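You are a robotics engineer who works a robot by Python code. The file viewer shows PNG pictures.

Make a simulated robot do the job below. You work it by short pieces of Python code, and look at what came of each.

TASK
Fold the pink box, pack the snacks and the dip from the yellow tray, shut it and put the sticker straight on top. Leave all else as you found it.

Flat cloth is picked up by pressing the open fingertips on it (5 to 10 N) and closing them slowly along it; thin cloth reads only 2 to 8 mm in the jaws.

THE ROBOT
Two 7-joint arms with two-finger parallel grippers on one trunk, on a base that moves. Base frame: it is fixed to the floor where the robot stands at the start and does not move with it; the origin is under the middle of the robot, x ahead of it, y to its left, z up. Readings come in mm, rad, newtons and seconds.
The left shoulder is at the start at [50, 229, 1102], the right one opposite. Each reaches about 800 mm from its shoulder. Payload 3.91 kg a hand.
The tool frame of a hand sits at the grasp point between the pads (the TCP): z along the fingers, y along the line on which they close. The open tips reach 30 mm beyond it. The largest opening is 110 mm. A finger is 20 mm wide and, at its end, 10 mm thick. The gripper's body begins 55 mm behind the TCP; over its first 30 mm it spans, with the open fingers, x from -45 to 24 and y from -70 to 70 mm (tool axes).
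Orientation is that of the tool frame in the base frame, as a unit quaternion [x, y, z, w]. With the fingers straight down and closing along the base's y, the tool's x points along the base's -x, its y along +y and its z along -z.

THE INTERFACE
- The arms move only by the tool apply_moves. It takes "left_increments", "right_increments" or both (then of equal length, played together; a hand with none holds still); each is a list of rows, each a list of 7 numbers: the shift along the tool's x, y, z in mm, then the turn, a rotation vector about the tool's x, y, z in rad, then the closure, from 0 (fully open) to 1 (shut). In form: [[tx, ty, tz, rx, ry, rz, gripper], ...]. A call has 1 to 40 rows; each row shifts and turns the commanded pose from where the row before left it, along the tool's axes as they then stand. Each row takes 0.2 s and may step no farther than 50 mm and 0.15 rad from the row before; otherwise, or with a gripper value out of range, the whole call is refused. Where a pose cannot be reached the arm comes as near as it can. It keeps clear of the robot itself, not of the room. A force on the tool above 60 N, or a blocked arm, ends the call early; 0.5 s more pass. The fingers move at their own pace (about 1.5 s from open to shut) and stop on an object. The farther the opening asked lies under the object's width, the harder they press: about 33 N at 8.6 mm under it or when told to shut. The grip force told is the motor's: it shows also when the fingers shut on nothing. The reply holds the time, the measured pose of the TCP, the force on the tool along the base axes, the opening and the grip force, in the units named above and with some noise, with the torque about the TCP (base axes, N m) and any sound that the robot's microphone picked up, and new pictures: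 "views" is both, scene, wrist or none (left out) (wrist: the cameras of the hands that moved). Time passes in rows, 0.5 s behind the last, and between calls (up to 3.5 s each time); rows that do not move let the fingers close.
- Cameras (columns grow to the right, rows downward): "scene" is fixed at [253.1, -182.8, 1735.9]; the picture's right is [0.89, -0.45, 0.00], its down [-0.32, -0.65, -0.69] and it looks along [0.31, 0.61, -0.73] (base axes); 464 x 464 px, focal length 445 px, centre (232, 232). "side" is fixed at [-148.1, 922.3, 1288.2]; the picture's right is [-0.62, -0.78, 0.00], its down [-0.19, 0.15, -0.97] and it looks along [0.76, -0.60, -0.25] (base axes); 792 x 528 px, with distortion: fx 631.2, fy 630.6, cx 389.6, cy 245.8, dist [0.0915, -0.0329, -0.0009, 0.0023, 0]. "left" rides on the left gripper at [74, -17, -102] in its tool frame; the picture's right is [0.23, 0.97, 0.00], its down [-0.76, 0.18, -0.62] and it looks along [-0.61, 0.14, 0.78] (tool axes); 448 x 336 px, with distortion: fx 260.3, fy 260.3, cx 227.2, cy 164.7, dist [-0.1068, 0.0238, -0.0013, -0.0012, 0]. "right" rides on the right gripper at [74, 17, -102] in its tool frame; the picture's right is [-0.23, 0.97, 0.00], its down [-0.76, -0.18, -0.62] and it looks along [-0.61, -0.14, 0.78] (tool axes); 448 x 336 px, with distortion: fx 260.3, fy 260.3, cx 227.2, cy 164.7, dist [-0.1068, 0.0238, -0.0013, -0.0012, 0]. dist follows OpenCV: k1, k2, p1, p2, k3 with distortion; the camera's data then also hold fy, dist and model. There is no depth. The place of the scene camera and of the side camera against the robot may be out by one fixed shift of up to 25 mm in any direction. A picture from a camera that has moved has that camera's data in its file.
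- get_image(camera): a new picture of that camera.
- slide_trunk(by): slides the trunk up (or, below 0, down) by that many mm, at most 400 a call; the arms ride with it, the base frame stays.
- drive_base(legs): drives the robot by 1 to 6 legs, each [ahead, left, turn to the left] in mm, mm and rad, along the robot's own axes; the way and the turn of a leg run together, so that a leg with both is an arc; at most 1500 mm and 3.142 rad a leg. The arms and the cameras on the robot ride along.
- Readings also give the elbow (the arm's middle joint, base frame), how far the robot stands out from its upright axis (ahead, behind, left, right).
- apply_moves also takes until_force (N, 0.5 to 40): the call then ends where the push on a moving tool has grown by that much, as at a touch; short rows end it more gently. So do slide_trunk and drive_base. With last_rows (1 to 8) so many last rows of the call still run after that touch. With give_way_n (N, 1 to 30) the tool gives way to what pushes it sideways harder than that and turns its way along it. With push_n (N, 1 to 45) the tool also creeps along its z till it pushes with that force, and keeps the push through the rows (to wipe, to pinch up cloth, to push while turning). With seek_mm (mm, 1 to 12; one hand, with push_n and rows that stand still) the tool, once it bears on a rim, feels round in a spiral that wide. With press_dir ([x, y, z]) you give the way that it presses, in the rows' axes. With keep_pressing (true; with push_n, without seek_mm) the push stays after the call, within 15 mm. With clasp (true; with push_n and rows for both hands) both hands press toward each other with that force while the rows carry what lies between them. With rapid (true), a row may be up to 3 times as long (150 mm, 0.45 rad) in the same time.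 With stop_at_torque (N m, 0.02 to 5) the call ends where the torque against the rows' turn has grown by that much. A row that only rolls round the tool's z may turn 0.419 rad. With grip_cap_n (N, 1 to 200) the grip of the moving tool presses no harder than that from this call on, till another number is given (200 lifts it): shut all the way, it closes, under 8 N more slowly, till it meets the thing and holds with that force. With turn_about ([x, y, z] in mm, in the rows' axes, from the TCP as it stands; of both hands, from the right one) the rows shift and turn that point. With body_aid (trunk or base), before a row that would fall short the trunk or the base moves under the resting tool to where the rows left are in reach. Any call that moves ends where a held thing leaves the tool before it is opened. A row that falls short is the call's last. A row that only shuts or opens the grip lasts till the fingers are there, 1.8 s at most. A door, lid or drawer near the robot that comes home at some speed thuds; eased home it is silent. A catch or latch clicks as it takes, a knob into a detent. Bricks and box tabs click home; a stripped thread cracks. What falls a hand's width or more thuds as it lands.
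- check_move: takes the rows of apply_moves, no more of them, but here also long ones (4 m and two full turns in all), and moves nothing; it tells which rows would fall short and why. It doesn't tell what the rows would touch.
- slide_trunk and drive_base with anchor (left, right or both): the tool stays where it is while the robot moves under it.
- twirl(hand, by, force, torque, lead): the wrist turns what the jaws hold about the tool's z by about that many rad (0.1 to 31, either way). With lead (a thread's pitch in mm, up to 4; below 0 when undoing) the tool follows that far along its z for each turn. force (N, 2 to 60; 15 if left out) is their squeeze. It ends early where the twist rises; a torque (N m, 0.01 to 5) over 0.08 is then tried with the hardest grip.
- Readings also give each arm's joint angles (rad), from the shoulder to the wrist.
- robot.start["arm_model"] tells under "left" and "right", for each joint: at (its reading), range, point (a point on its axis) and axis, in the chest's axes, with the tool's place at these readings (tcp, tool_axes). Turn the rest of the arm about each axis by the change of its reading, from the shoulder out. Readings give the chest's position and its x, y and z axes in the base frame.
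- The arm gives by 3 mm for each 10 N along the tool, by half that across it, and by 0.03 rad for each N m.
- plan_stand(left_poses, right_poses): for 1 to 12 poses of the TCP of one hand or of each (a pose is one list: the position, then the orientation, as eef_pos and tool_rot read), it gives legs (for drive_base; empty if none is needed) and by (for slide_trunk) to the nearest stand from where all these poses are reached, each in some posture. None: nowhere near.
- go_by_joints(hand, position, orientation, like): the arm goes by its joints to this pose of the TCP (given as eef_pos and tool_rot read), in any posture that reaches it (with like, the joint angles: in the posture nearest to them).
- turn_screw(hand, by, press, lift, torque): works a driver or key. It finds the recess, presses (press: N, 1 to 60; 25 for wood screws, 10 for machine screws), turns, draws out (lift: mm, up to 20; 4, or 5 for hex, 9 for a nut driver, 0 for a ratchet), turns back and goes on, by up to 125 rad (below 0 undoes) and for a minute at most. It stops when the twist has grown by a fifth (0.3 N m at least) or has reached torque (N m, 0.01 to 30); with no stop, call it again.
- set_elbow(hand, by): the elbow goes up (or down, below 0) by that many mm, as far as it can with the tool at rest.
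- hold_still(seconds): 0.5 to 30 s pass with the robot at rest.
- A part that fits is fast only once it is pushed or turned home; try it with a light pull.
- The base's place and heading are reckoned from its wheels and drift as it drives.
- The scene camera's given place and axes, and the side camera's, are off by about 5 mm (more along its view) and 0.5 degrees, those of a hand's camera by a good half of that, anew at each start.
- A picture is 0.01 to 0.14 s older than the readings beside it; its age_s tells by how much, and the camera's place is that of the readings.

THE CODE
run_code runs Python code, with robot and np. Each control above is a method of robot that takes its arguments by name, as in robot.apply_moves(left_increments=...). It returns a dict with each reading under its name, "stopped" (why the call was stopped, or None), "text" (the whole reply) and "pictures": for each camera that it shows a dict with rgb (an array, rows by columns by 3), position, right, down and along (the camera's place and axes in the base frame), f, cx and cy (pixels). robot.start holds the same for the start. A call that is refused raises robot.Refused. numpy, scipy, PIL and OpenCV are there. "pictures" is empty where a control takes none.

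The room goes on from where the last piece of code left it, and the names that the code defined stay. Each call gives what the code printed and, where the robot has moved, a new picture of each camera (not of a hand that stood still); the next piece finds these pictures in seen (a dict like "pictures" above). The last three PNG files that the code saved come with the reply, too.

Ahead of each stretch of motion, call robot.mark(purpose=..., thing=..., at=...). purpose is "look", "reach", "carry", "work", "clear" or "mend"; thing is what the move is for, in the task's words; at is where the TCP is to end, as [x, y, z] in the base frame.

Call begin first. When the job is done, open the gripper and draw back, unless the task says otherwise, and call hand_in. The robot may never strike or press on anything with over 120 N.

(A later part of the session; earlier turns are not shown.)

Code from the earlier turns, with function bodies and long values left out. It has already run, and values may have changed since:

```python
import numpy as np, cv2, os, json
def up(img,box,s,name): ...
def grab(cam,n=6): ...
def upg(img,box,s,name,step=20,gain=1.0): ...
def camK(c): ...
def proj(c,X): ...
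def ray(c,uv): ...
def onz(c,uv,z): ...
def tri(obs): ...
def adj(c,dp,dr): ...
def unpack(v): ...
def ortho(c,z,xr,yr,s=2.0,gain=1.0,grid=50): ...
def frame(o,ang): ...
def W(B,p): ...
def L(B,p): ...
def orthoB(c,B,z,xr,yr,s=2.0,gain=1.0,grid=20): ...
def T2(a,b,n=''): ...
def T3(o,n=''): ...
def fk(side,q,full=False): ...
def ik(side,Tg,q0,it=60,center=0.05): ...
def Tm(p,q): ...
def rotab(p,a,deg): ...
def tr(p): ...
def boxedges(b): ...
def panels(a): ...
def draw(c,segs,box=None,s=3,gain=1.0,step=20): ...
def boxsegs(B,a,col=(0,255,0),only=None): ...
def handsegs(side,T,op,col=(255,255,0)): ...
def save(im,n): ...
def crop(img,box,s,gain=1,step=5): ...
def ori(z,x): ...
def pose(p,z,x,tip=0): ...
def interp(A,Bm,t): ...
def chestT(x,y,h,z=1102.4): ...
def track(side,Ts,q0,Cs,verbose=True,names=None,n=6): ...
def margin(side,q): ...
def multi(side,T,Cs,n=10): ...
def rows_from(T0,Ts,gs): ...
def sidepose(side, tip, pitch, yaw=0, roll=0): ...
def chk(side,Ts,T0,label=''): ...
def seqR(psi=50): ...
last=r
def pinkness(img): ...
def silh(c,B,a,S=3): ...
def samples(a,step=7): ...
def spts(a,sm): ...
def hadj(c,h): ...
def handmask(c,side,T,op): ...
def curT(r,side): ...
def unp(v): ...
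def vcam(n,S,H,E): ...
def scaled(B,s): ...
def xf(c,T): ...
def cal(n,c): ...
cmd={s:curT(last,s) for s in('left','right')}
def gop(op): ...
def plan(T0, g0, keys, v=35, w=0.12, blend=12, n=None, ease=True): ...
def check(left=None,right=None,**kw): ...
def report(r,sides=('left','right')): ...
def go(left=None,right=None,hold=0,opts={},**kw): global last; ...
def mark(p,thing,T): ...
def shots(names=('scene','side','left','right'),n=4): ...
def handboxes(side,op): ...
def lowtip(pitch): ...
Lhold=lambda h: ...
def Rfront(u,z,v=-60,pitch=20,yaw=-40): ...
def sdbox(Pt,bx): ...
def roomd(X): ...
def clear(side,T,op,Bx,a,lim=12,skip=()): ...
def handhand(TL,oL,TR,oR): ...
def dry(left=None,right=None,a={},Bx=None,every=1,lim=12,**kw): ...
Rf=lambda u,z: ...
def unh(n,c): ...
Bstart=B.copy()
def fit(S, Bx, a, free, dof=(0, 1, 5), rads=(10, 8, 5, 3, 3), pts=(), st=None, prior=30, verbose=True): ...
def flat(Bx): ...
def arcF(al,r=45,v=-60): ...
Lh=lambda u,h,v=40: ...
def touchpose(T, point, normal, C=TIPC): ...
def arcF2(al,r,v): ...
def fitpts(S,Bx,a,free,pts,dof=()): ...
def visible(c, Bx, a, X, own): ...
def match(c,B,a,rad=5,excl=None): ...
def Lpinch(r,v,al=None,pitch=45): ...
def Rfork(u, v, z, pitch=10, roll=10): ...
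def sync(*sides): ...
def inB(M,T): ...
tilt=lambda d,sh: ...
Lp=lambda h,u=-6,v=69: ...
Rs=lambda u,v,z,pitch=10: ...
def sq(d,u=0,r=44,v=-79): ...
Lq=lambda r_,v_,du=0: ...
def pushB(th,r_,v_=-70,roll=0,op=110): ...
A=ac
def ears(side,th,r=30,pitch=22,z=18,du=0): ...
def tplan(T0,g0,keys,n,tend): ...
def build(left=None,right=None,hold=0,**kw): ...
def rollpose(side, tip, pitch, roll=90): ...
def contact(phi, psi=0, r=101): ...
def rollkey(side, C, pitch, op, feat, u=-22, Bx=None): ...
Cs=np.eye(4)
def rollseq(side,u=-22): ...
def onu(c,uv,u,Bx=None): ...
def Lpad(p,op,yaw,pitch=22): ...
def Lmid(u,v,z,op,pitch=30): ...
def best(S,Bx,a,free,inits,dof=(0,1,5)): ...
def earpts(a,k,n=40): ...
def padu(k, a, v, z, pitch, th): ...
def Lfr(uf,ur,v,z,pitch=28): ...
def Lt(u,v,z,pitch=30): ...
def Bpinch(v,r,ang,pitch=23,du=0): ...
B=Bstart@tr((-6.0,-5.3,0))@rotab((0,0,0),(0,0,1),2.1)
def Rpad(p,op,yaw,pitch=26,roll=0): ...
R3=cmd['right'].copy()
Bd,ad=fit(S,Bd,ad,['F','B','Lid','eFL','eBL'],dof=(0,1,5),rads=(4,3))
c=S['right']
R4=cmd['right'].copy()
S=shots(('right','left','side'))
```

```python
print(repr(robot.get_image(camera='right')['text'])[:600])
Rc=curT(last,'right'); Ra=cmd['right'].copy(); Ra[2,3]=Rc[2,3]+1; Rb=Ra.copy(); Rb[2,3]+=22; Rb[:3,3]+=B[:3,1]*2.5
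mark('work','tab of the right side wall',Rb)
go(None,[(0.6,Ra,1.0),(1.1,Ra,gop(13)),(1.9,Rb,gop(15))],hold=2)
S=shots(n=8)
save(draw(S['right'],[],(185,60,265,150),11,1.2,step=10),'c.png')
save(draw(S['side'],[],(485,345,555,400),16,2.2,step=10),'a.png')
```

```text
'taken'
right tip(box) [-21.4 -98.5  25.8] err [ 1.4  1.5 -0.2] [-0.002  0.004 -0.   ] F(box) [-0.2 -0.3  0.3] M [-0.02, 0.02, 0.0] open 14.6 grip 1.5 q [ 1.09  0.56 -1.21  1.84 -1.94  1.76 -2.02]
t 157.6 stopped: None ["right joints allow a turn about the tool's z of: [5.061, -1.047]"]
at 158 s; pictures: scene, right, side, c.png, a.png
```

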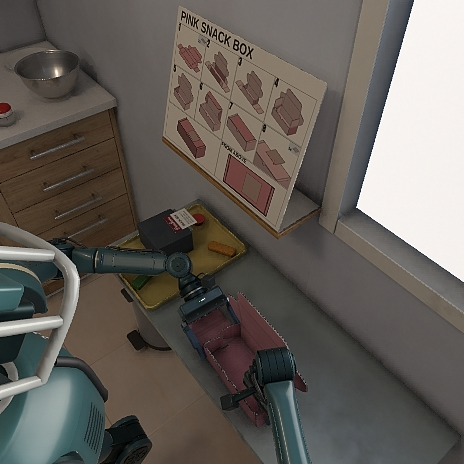

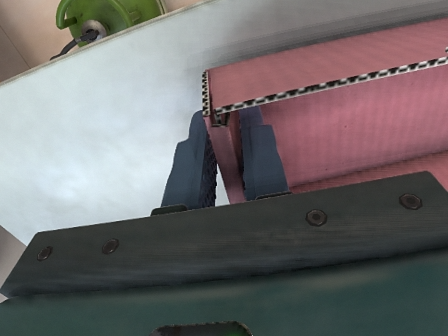

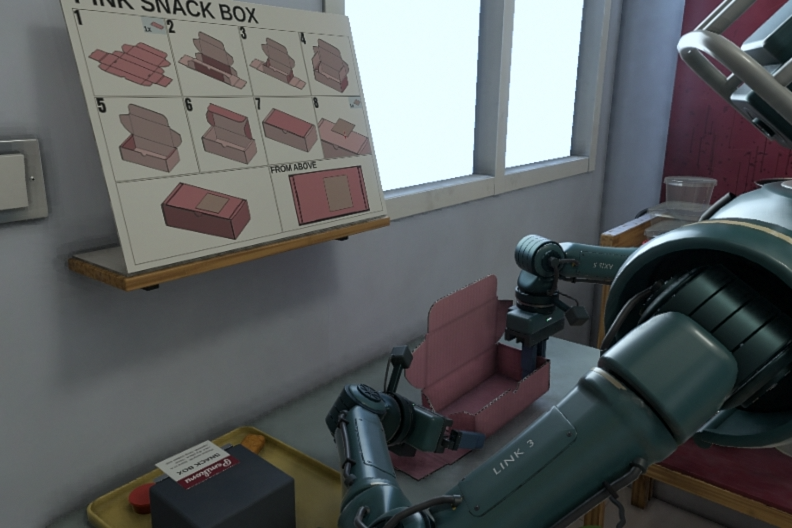

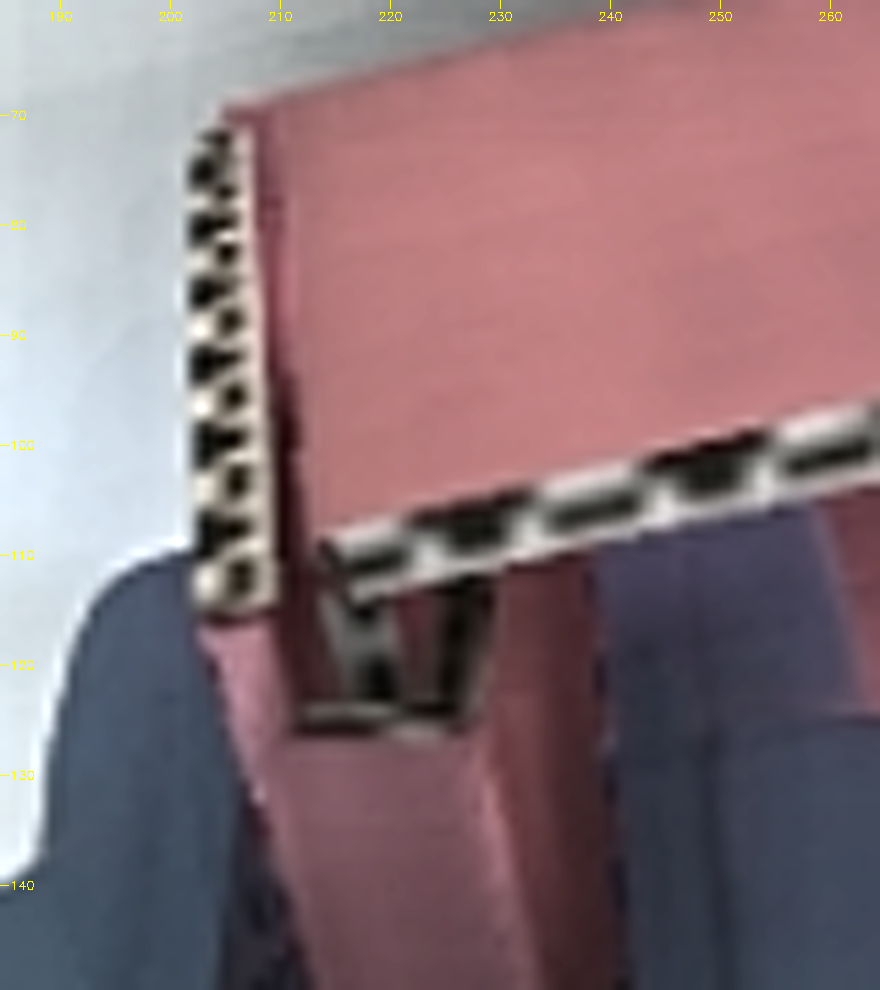

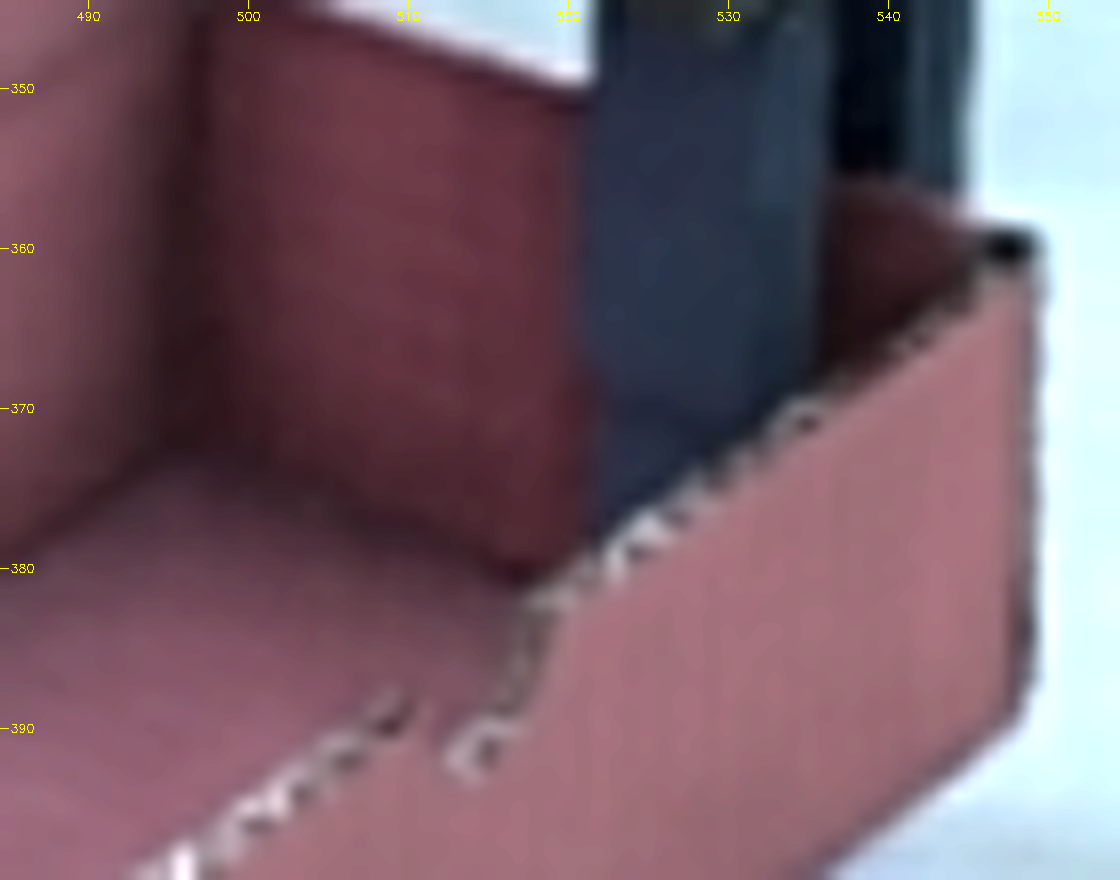

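```python
Bq,aq=fit(S,B@tr((-2,0,10))@rotab((0,0,0),(1,0,0),-5),dict(A,F=91,B=88,Lid=12,eFL=84,eBL=65,oR=88,iR=98),['F','B','Lid','oL'],dof=(0,1,2,3,4,5),rads=(8,5,3,3))
save(draw(S['side'],boxsegs(Bq,aq),(380,270,580,480),5,1.7),'b.png')
# where the body's edge is, from the hand's own picture
c=S['right']; T=curT(last,'right')
for uv in[(100,223.5),(228,205),(380,180)]:
    P0=L(T,onz(c,uv,800)).ravel(); C=L(T,c['position']).ravel(); t=(24-C[0])/(P0[0]-C[0]); print((C+t*(P0-C)).round(1))
def palmpose(side,u,z,g,d=101.0,Bx=None):
    s=-1 if side=='right' else 1
    return (B if Bx is None else Bx)@rotab((u,0,z),(0,1,0),-g)@rollpose(side,(u,s*d,z),90)
ks=[palmpose('right',*p) for p in((-21,5,0),(5,8,17),(30,11,32),(37,13,43),(37,0,43))]
for T in ks: print(L(B,W(T,[[24,0,-55],[10,0,30],[-10,0,30]])).round(1).tolist(),clear('right',T,10,B,dict(A,F=92,B=89,Lid=12),14,skip=('oR','sR','iR','eFR','eBR','base')))
check(None,[(0.8*(i+1),T,None) for i,T in enumerate(ks)])
_=track('right',ks,last['right_joint angles'],Cs)
```

```text
pose vs start [-7.5 -6.2 11. ] [-4.5 -1.6  1.9] {'F': (90.6, 0.2), 'B': (83.2, 0.5), 'Lid': (12.1, 0.6), 'oL': (4.8, 0.3)} {'scene': (33, 0.26), 'side': (72, 0.27), 'left': (27, 0.35), 'right': (33, 0.22)} []
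[ 24.  -33.3 -55.9]
[ 24.    4.4 -56.2]
[ 24.   42.6 -56.5]
[[-45.0, -101.0, 90.0], [-31.0, -101.0, 5.0], [-11.0, -101.0, 5.0]] [(2.7, 'wrist', 'T'), (7.8, 'f+', 'table'), (7.8, 'f-', 'table'), (8.0, 'motor', 'Lid'), (8.4, 'motor', 'wR'), (8.6, 'motor', 'T'), (8.8, 'ring', 'T')]
[[-42.8, -101.0, 82.3], [-4.6, -101.0, 5.1], [14.6, -101.0, 10.9]] [(7.9, 'f+', 'table'), (7.9, 'f-', 'table')]
[[-35.4, -101.0, 70.4], [21.5, -101.0, 5.7], [38.5, -101.0, 16.3]] [(8.5, 'f+', 'table'), (8.5, 'f-', 'table'), (10.5, 'f+', 'B'), (12.0, 'f-', 'B')]
[[-38.5, -101.0, 58.8], [29.7, -101.0, 6.2], [44.3, -101.0, 19.8]] [(4.6, 'f+', 'B'), (7.6, 'f-', 'B'), (9.0, 'f+', 'table'), (9.0, 'f-', 'table'), (9.2, 'body', 'F')]
[[-38.5, -101.0, 45.8], [29.7, -101.0, -6.8], [44.3, -101.0, 6.8]] [(-4.0, 'f+', 'table'), (-4.0, 'f-', 'table'), (0.3, 'body', 'F'), (4.9, 'f+', 'B'), (7.5, 'f-', 'B'), (13.6, 'f+2', 'table'), (13.6, 'f-2', 'table')]
20 rows: every row is in reach
0 [ 1.35  0.6  -1.59  1.82 -1.79  1.48 -1.96] err 0.0 elbow [ 310. -388.  -60.] wrist [ 429. -114.  -92.]
1 [ 1.43  0.64 -1.73  1.96 -2.07  1.32 -1.77] err 0.0 elbow [ 307. -399.  -40.] wrist [ 391. -116.  -99.]
2 [ 1.42  0.65 -1.81  2.04 -2.41  1.27 -1.59] err 0.0 elbow [ 305. -402.  -43.] wrist [ 364. -117. -119.]
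3 [ 1.38  0.66 -1.88  2.1  -2.7   1.3  -1.45] err 0.0 elbow [ 302. -403.  -54.] wrist [ 337. -118. -143.]
4 [ 1.37  0.65 -1.9   2.07 -2.73  1.28 -1.43] err 0.0 elbow [ 302. -400.  -59.] wrist [ 337. -118. -156.]
at 158 s; pictures: scene, side, b.png
```

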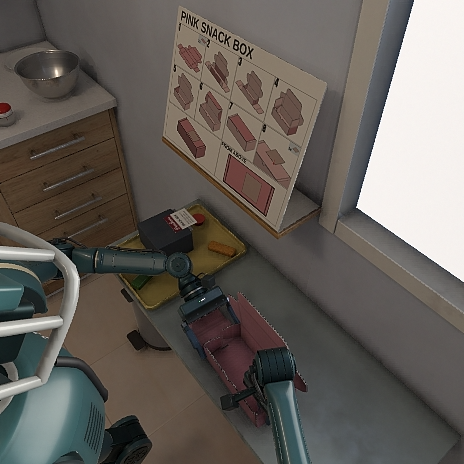

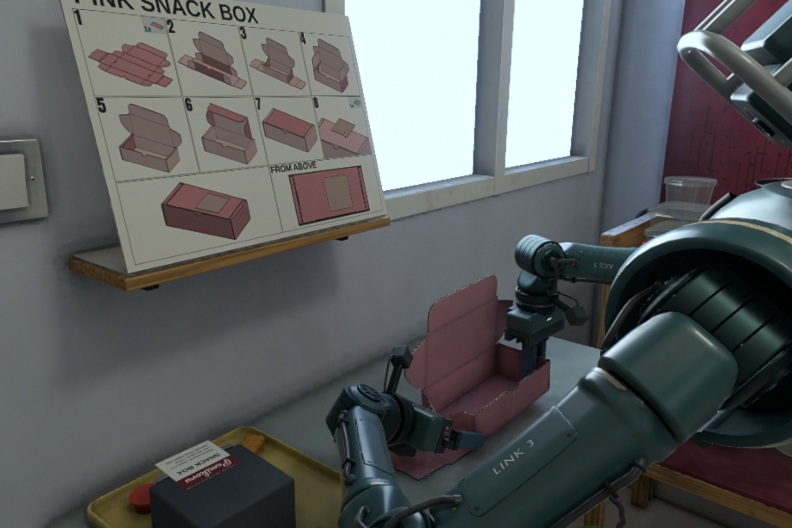

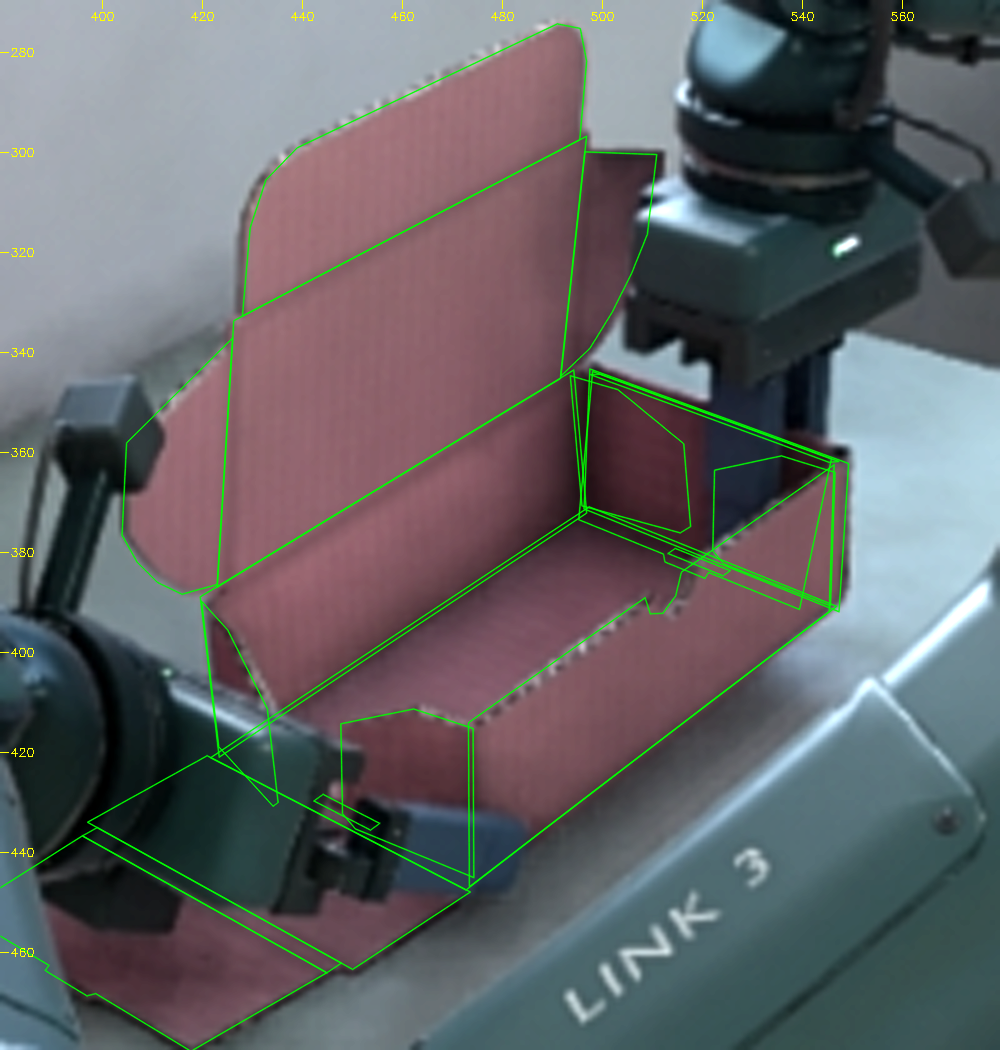

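```python
B=Bstart@tr((-7.6,-5.3,0))@rotab((0,0,0),(0,0,1),2.1)
pp=lambda u,z,g:palmpose('right',u,z,g,102.0)
kl=[(0.5,cmd['left'],None),(1.0,cmd['left'],gop(88))]
kr=[(0.7,pp(-21,4,2),gop(14)),(1.1,pp(-19,4,4),gop(14)),(1.9,pp(5,7,17),gop(14)),(2.6,pp(27,10,32),gop(13.5)),(3.3,pp(34.5,15,42),gop(10))]
mark('work','tab of the right side wall',kr[-1][1])
go(kl,kr,hold=2)
S=shots()
Bq,aq=fit(S,B,dict(A,F=92,B=89,Lid=12,eFL=84,eBL=65,oR=90,iR=104),['F','B','Lid'],dof=(0,1,2,3,4,5),rads=(8,5,3,3))
T=curT(last,'right'); print(L(Bq,W(T,[[24,0,-56],[10,0,30],[-10,0,30]])).round(1))
save(draw(S['side'],boxsegs(Bq,aq)+handsegs('right',T,10),(440,280,620,420),6,1.7),'b.png')
save(draw(S['right'],boxsegs(Bq,aq),None,2,1.2),'c.png')
```

```text
left tip(box) [ 3.1 91.4 10.3] err [ 3.3  1.9 -0.6] [ 0.004 -0.002  0.005] F(box) [0.1 0.8 0.7] M [-0.02, 0.08, 0.15] open 99.3 grip 33.2 q [ 0.54  0.79 -0.82  1.67  1.94 -0.96  1.87]
right tip(box) [  35.7 -101.7   16.8] err [1.2 0.4 1.9] [-0.003  0.003  0.003] F(box) [-0.3 -1.2 -0.3] M [-0.16, -0.08, -0.07] open 8.7 grip 11.3 q [ 0.95  0.68 -1.38  2.11 -2.8   1.45 -1.79]
t 162.4 stopped: None ["left joints allow a turn about the tool's z of: [4.887, -1.222]", "right joints allow a turn about the tool's z of: [4.887, -2.094]"]
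pose vs start [-7.2 -6.4  1. ] [ 0.4 -0.2  2.2] {'F': (94.8, 0.4), 'B': (88.3, 0.4), 'Lid': (11.5, 0.5)} {'scene': (42, 0.25), 'side': (92, 0.45), 'left': (30, 0.27), 'right': (9, 0.37)} []
[[ -39.7 -100.3   64.7]
 [  27.8 -100.7    9.7]
 [  42.7 -100.5   22.9]]
at 162 s; pictures: scene, right, left, side, b.png, c.png
```

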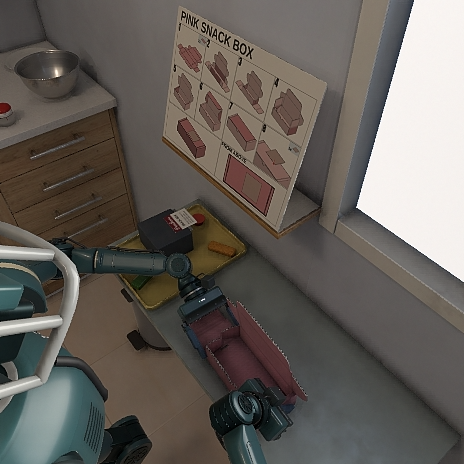

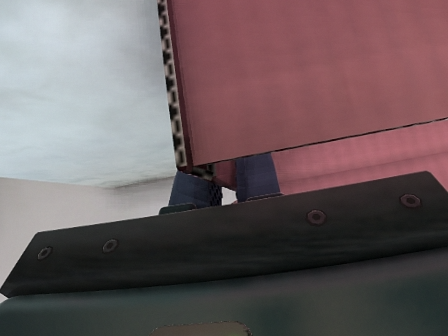

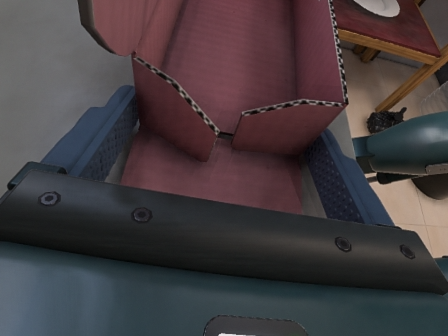

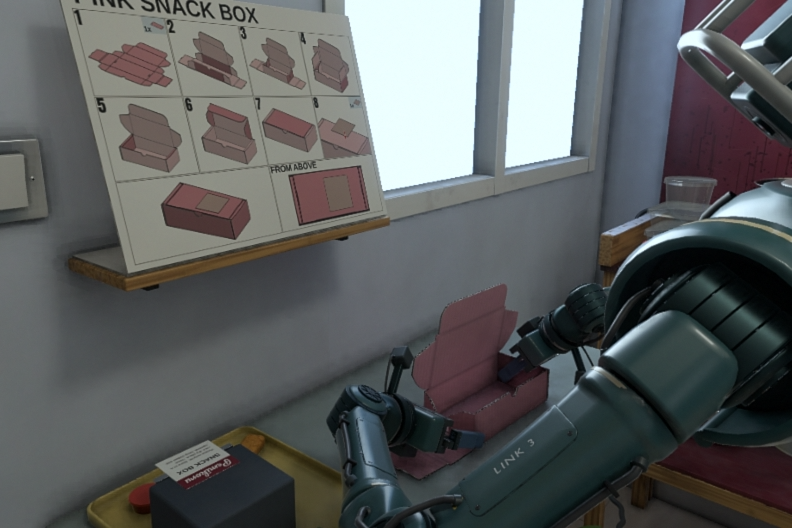

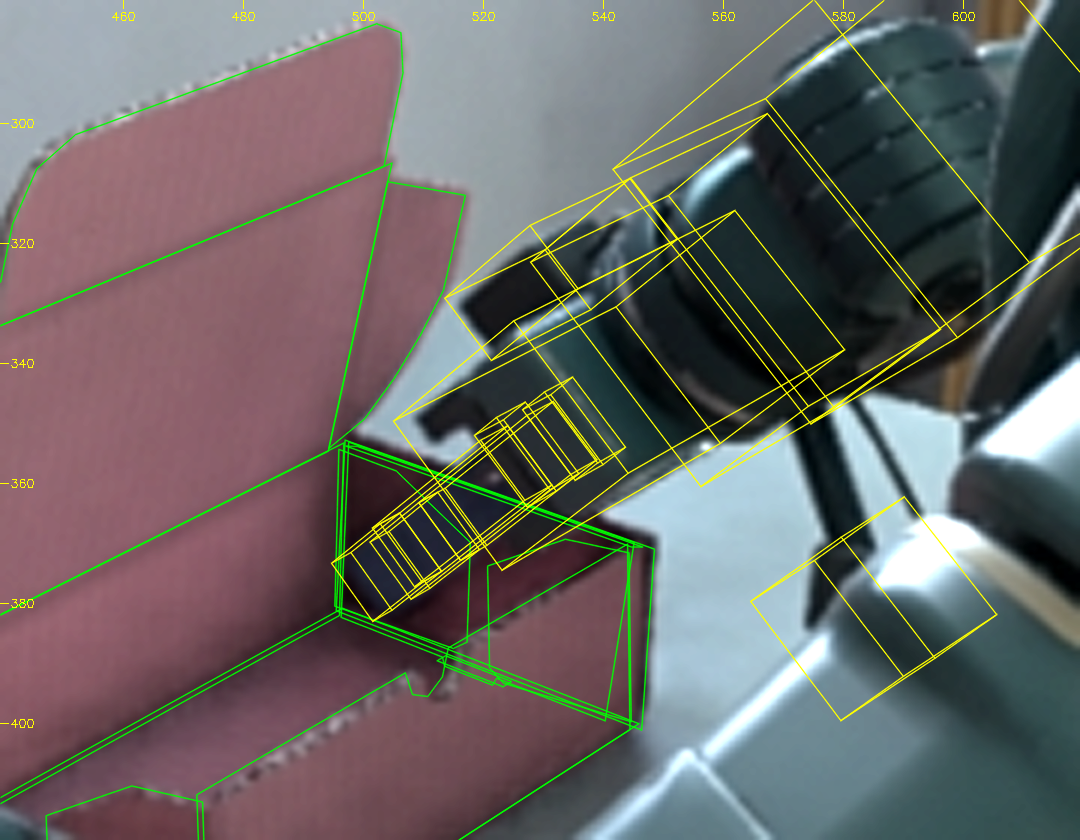

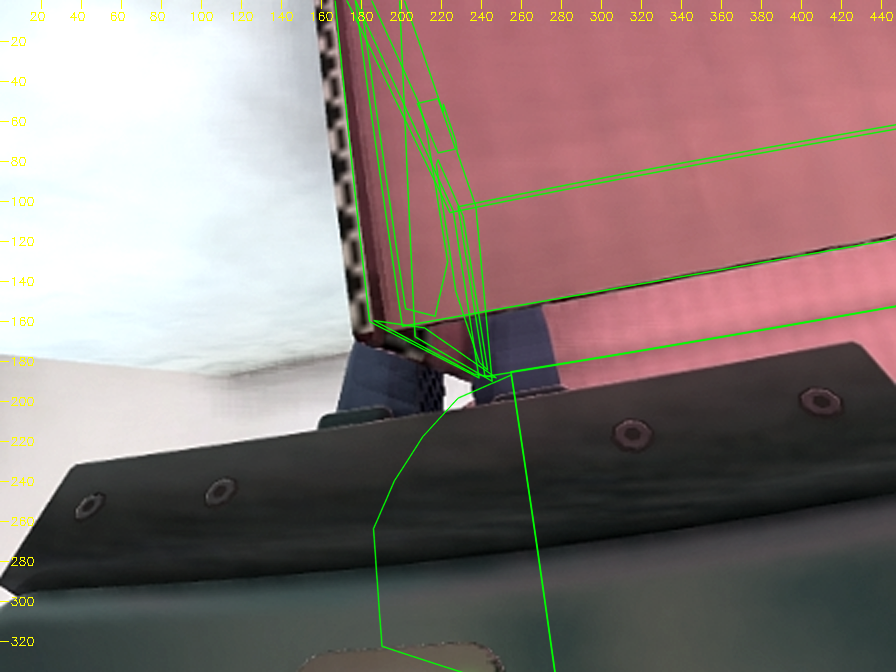

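```python
Rpre=cmd['right'].copy(); R5=Rpre.copy(); R5[2,3]-=24
mark('work','tab of the right side wall',R5)
go([(0.5,cmd['left'],gop(100))],[(2.2,R5,None)],hold=3,opts=dict(until_force=38))
print(last['right_mean force'] if 'right_mean force' in last else '')
T=curT(last,'right'); print(L(Bq,W(T,[[24,0,-56],[10,0,30],[-10,0,30]])).round(1))
S=shots(('right','side'))
save(draw(S['right'],[],(150,130,290,230),8,1.8,step=10),'c.png')
```

```text
left tip(box) [ 1.  92.  11.1] err [1.2 2.2 0.3] [ 0.008 -0.002  0.004] F(box) [-0.3  1.4 -0.8] M [0.02, 0.03, 0.13] open 100.7 grip 3.1 q [ 0.55  0.79 -0.82  1.67  1.94 -0.96  1.87]
right tip(box) [  34.4 -101.4    5.5] err [ 0.1  0.4 14.8] [0.005 0.014 0.002] F(box) [-3.5 -4.2 29.6] M [0.0, 0.89, 0.06] open 10.9 grip 1.3 q [ 0.93  0.68 -1.39  2.08 -2.81  1.42 -1.79]
t 165.8 stopped: None ["left joints allow a turn about the tool's z of: [4.887, -1.222]", "right joints allow a turn about the tool's z of: [4.712, -2.094]"]
[-2.43, -4.84, 29.4]
[[ -40.6 -100.4   54.2]
 [  26.3 -100.3   -1.6]
 [  41.4 -100.3   11.5]]
at 166 s; pictures: scene, right, side, c.png
```

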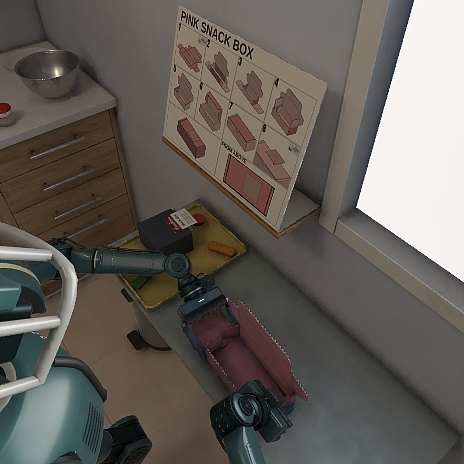

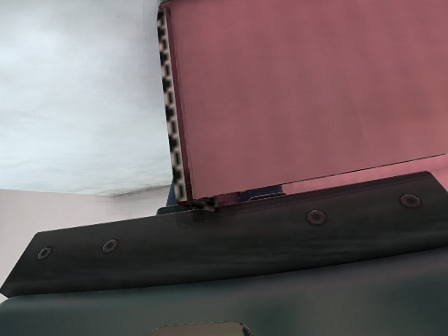

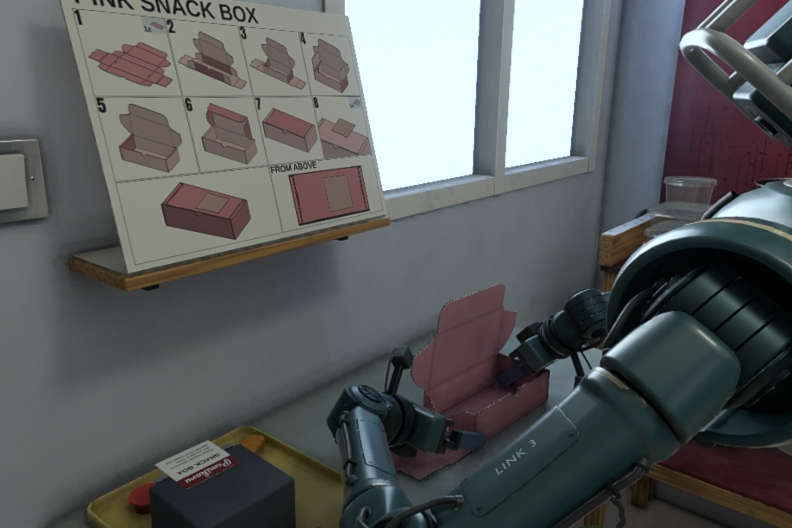

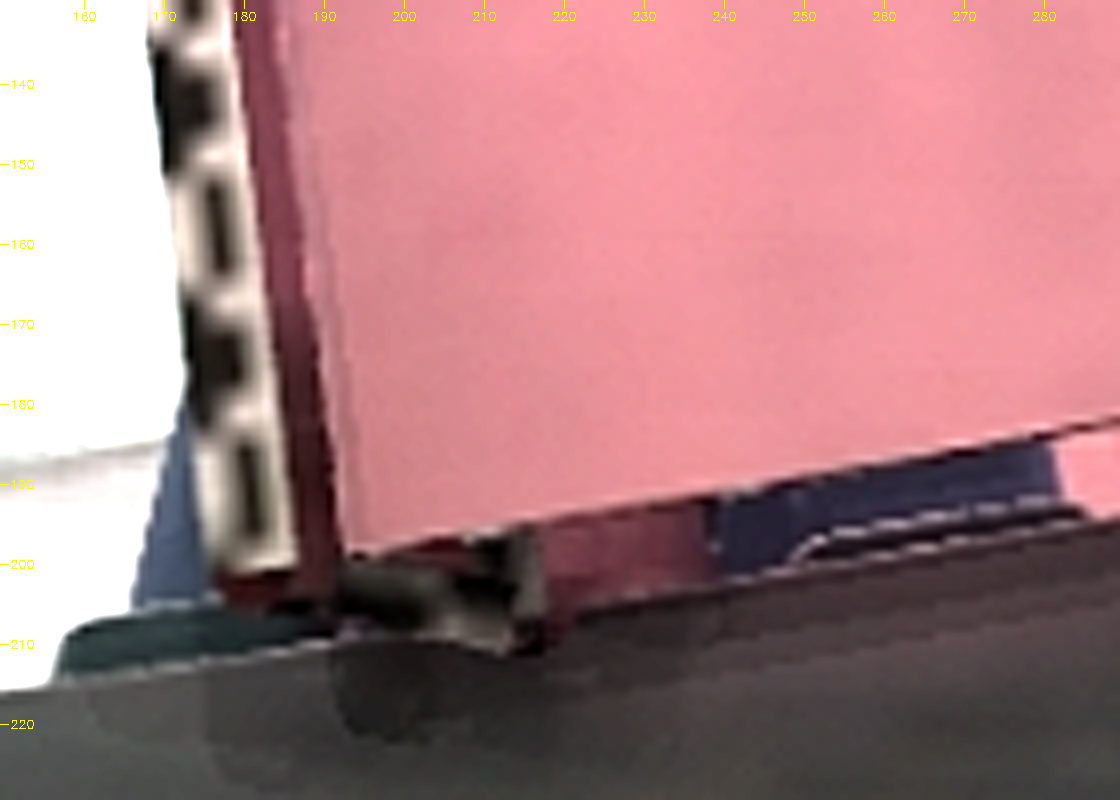

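```python
e=L(B,W(cmd['right'],[24,0,-56])).ravel()
R6=inB(tr((0,0,2.5))@rotab(e,(0,1,0),-4),cmd['right'])
kr=[(0.7,R6,None),(1.5,R6,1.0)]
check(None,kr)
go(None,kr,hold=4)
T=curT(last,'right'); print(L(Bq,W(T,[[24,0,-56],[10,0,30],[-10,0,30]])).round(1))
S=shots(('right','side'))
save(draw(S['right'],[],(150,130,290,230),8,1.4,step=10),'c.png')
```

```text
8 rows: every row is in reach
right tip(box) [  36.3 -100.9    8. ] err [-0.7  0.8  9.8] [-0.002  0.034  0.004] F(box) [ 0.8 -2.8 20.9] M [-0.3, 1.35, -0.05] open 9.0 grip 33.0 q [ 1.2   0.69 -1.71  2.1  -2.8   1.35 -1.56]
t 168.5 stopped: None ["right joints allow a turn about the tool's z of: [4.538, -2.269]"]
[[-41.  -99.9  53. ]
 [ 28.6 -99.9   0.6]
 [ 43.1 -99.8  14.4]]
at 169 s; pictures: scene, side, c.png
```

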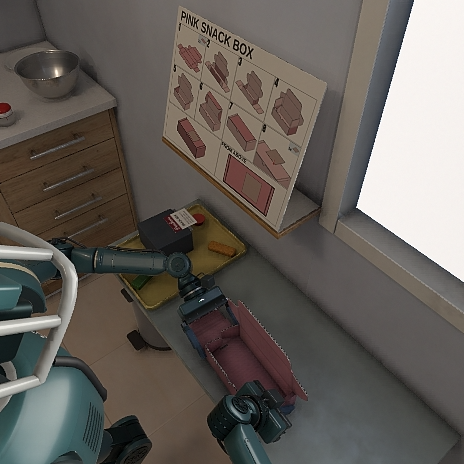

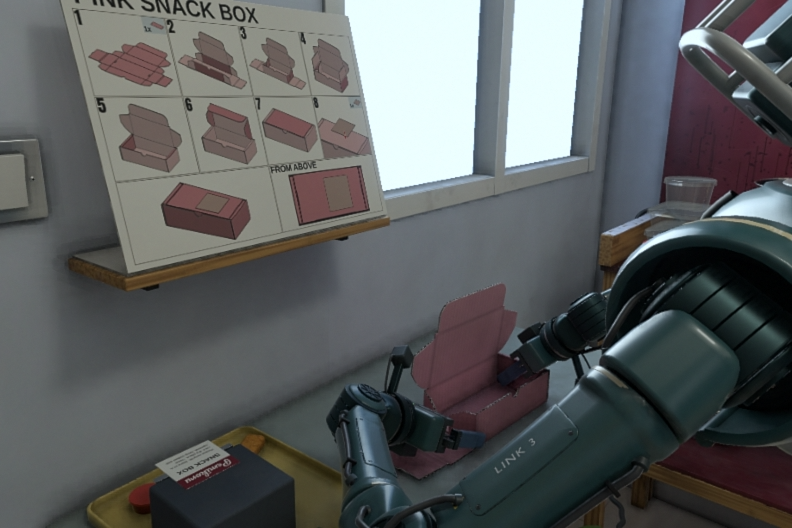

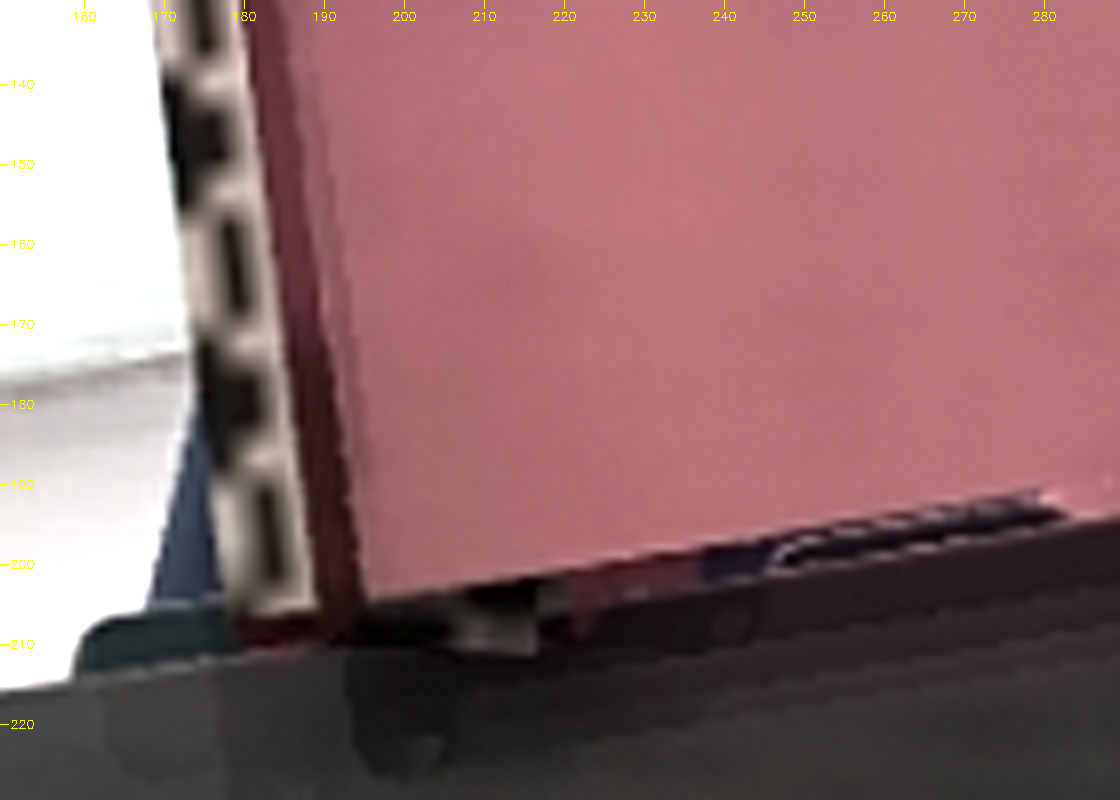

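```python
e=L(B,W(cmd['right'],[24,0,-56])).ravel()
R7=inB(tr((0,0,-7))@rotab(e,(0,1,0),-4),cmd['right'])
kr=[(0.5,cmd['right'],1.0),(1.7,R7,1.0)]
check(None,kr)
go(None,kr,hold=4,opts=dict(grip_cap_n=6))
T=curT(last,'right'); print(L(Bq,W(T,[[24,0,-56],[10,0,30],[-10,0,30]])).round(1))
S=shots(('right','side'))
save(draw(S['right'],[],(150,130,290,230),8,1.4,step=10),'c.png')
```

```text
9 rows: every row is in reach
right tip(box) [  39.3 -100.8    9.9] err [-0.3  0.9 13.5] [-0.005  0.049  0.008] F(box) [ 0.3 -4.9 33.8] M [-0.45, 2.15, 0.22] open 9.6 grip 7.3 q [ 1.63  0.53 -2.22  2.1  -2.77  1.22 -1.13]
t 171.2 stopped: None ["right joints allow a turn about the tool's z of: [4.014, -2.269]", 'heard: click']
[[ -40.4 -100.1   50.5]
 [  32.   -99.8    2. ]
 [  45.7  -99.6   16.6]]
at 171 s; pictures: scene, right, side, c.png
```

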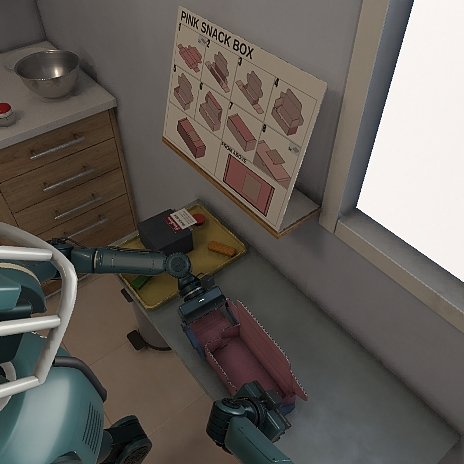

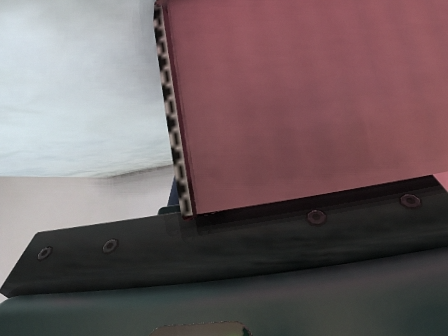

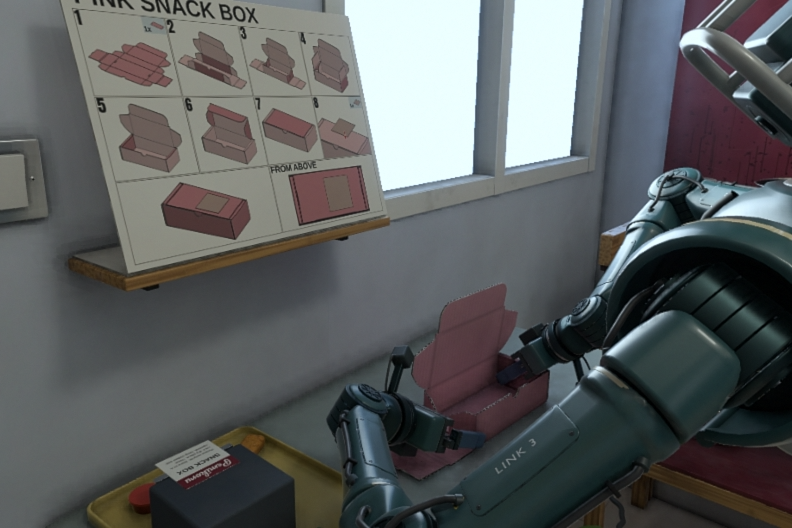

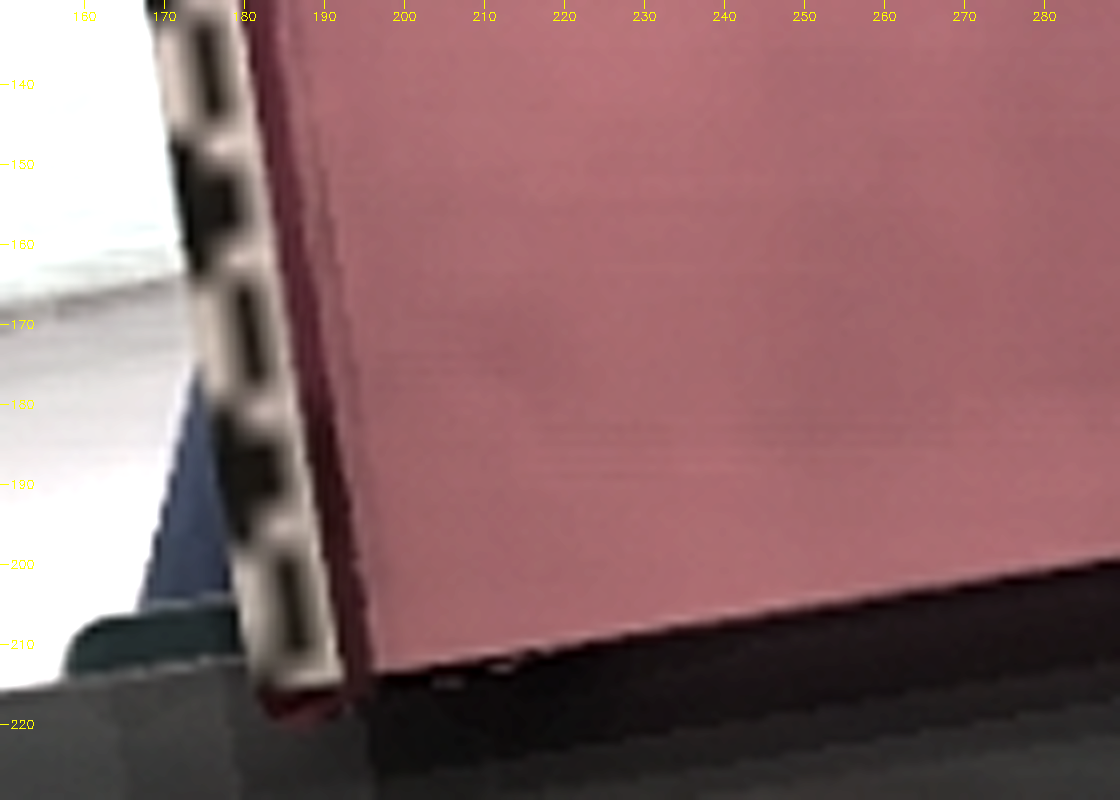

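```python
B0=B.copy(); A.update(F=92,B=88,Lid=12,eFL=84,eBL=65,oR=90,sR=90,iR=90,oL=0)
Cs[:3,:3]=np.array(last['chest axes']).T; Cs[:3,3]=last['chest position']
for du in (0,40,70):
    B=B0@tr((du,0,0))
    ks=[B@rollpose('left',(-12,240,40),46,70),B@rollpose('left',(-12,222,9),48),rollkey('left',contact(50),50,0,10,-12)[0],rollkey('left',contact(90),70,0,10,-12)[0],B@rollpose('left',(-12,100,24),90),palmpose('left',20,12,25,100),palmpose('left',38,8,49,100)]
    print('du',du); _=track('left',ks,last['left_joint angles'],Cs)
    print([clear('left',T,5,B,A,20,skip=('oL','sL','iL','base','eFL','eBL'))[:3] for T in ks[:4]])
B=B0
```

```text
du 0
0 [ 0.51  1.08 -0.61  1.78  1.84 -1.27  0.76] err 0.0 elbow [ 141.  497. -128.] wrist [ 417.  379. -122.]
1 [ 0.5   1.02 -0.66  1.77  1.74 -1.23  0.44] err 0.0 elbow [ 148.  486. -145.] wrist [ 418.  356. -148.]
2 [ 0.69  0.97 -0.72  1.9   1.68 -1.3   0.7 ] err 0.0 elbow [ 180.  478. -133.] wrist [420. 305. -84.]
3 [ 1.13  0.73 -1.09  1.93  1.48 -1.53  1.14] err 0.0 elbow [273. 424. -94.] wrist [426. 176. -17.]
4 [ 1.32  0.52 -1.51  1.79  1.35 -1.55  1.3 ] err 0.0 elbow [320. 367. -67.] wrist [429.  87. -77.]
5 [ 1.33  0.56 -1.67  1.99  0.85 -1.43  1.55] err 0.0 elbow [315. 377. -67.] wrist [ 368.   84. -109.]
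6 [ 1.14  0.56 -1.71  2.07  0.21 -1.51  1.7 ] err 0.0 elbow [ 296.  378. -118.] wrist [ 313.   82. -168.]
[[(14.9, 'body', 'disp')], [(3.5, 'f+', 'table'), (9.4, 'body', 'tray'), (13.5, 'f-', 'table')], [], [(17.1, 'body', 'T')]]
du 40
0 [ 0.64  0.97 -0.66  1.61  1.81 -1.34  0.72] err 0.0 elbow [ 173.  478. -138.] wrist [ 457.  381. -123.]
1 [ 0.63  0.92 -0.72  1.6   1.73 -1.29  0.39] err 0.0 elbow [ 179.  468. -150.] wrist [ 458.  357. -148.]
2 [ 0.8   0.89 -0.79  1.73  1.7  -1.33  0.64] err 0.0 elbow [ 208.  462. -132.] wrist [460. 307. -84.]
3 [ 1.19  0.68 -1.13  1.76  1.5  -1.51  1.04] err 0.0 elbow [288. 410. -85.] wrist [466. 178. -18.]
4 [ 1.35  0.48 -1.52  1.62  1.37 -1.54  1.19] err 0.0 elbow [328. 353. -62.] wrist [469.  88. -77.]
5 [ 1.34  0.53 -1.64  1.84  0.89 -1.37  1.44] err 0.0 elbow [319. 370. -66.] wrist [ 408.   86. -109.]
6 [ 1.15  0.55 -1.66  1.95  0.25 -1.41  1.63] err 0.0 elbow [ 299.  375. -115.] wrist [ 353.   84. -168.]
[[(16.9, 'body', 'disp')], [(3.5, 'f+', 'table'), (9.4, 'body', 'tray'), (13.5, 'f-', 'table')], [], [(17.1, 'body', 'T')]]
du 70
0 [ 0.74  0.89 -0.7   1.47  1.79 -1.39  0.69] err 0.0 elbow [ 198.  463. -141.] wrist [ 487.  382. -123.]
1 [ 0.73  0.85 -0.76  1.46  1.73 -1.33  0.35] err 0.0 elbow [ 203.  454. -150.] wrist [ 488.  358. -148.]
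2 [ 0.88  0.83 -0.83  1.59  1.7  -1.36  0.58] err 0.0 elbow [ 228.  448. -129.] wrist [490. 308. -84.]
3 [ 1.24  0.63 -1.15  1.62  1.51 -1.51  0.96] err 0.0 elbow [299. 398. -78.] wrist [496. 179. -18.]
4 [ 1.36  0.43 -1.51  1.48  1.39 -1.53  1.09] err 0.0 elbow [334. 340. -59.] wrist [499.  89. -77.]
5 [ 1.34  0.5  -1.62  1.72  0.91 -1.33  1.36] err 0.0 elbow [323. 361. -66.] wrist [ 438.   87. -109.]
6 [ 1.15  0.53 -1.63  1.85  0.28 -1.34  1.58] err 0.0 elbow [ 303.  369. -114.] wrist [ 383.   85. -168.]
[[(18.3, 'body', 'disp')], [(3.5, 'f+', 'table'), (9.4, 'body', 'tray'), (13.5, 'f-', 'table')], [(18.7, 'wrist', 'shelf')], [(17.1, 'body', 'T')]]
at 171 s; pictures: none, as the robot has not moved
```

```python
Rc=curT(last,'right'); Ru=Rc.copy(); Ru[2,3]+=3
kr=[(0.6,Ru,gop(9)),(1.0,inB(tr((0,0,2)),Ru),gop(16)),(2.2,palmpose('right',8,22,22,101.5),gop(19))]
check(None,kr)
mark('reach','right side wall of the pink box',kr[-1][1])
go(None,kr,hold=1,opts=dict(grip_cap_n=200))
S=shots()
Bq,aq=fit(S,B,A,['F','B','Lid','oR'],dof=(0,1,5),rads=(6,4,3))
save(draw(S['right'],boxsegs(Bq,aq),(150,60,330,230),6,1.2,step=10),'c.png')
save(draw(S['side'],[],(470,335,560,410),12,2.0,step=10),'a.png')
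```

```text
11 rows: every row is in reach
right tip(box) [   7.8 -101.    23.4] err [-0.2  0.4  1.4] [0.001 0.003 0.006] F(box) [ 0.2 -0.4  0.3] M [0.0, 0.0, 0.01] open 19.1 grip 0.0 q [ 1.82  0.54 -2.16  2.04 -2.02  1.03 -1.53]
t 174.2 stopped: None ["right joints allow a turn about the tool's z of: [5.411, -1.571]"]
pose vs start [-7.3 -7.3  0. ] [0.  0.  2.1] {'F': (90.9, 0.3), 'B': (89.4, 0.4), 'Lid': (8.7, 0.6), 'oR': (88.8, 0.4)} {'scene': (42, 0.25), 'side': (112, 0.37), 'left': (25, 0.52), 'right': (14, 0.44)} []
at 174 s; pictures: scene, right, side, c.png, a.png
```

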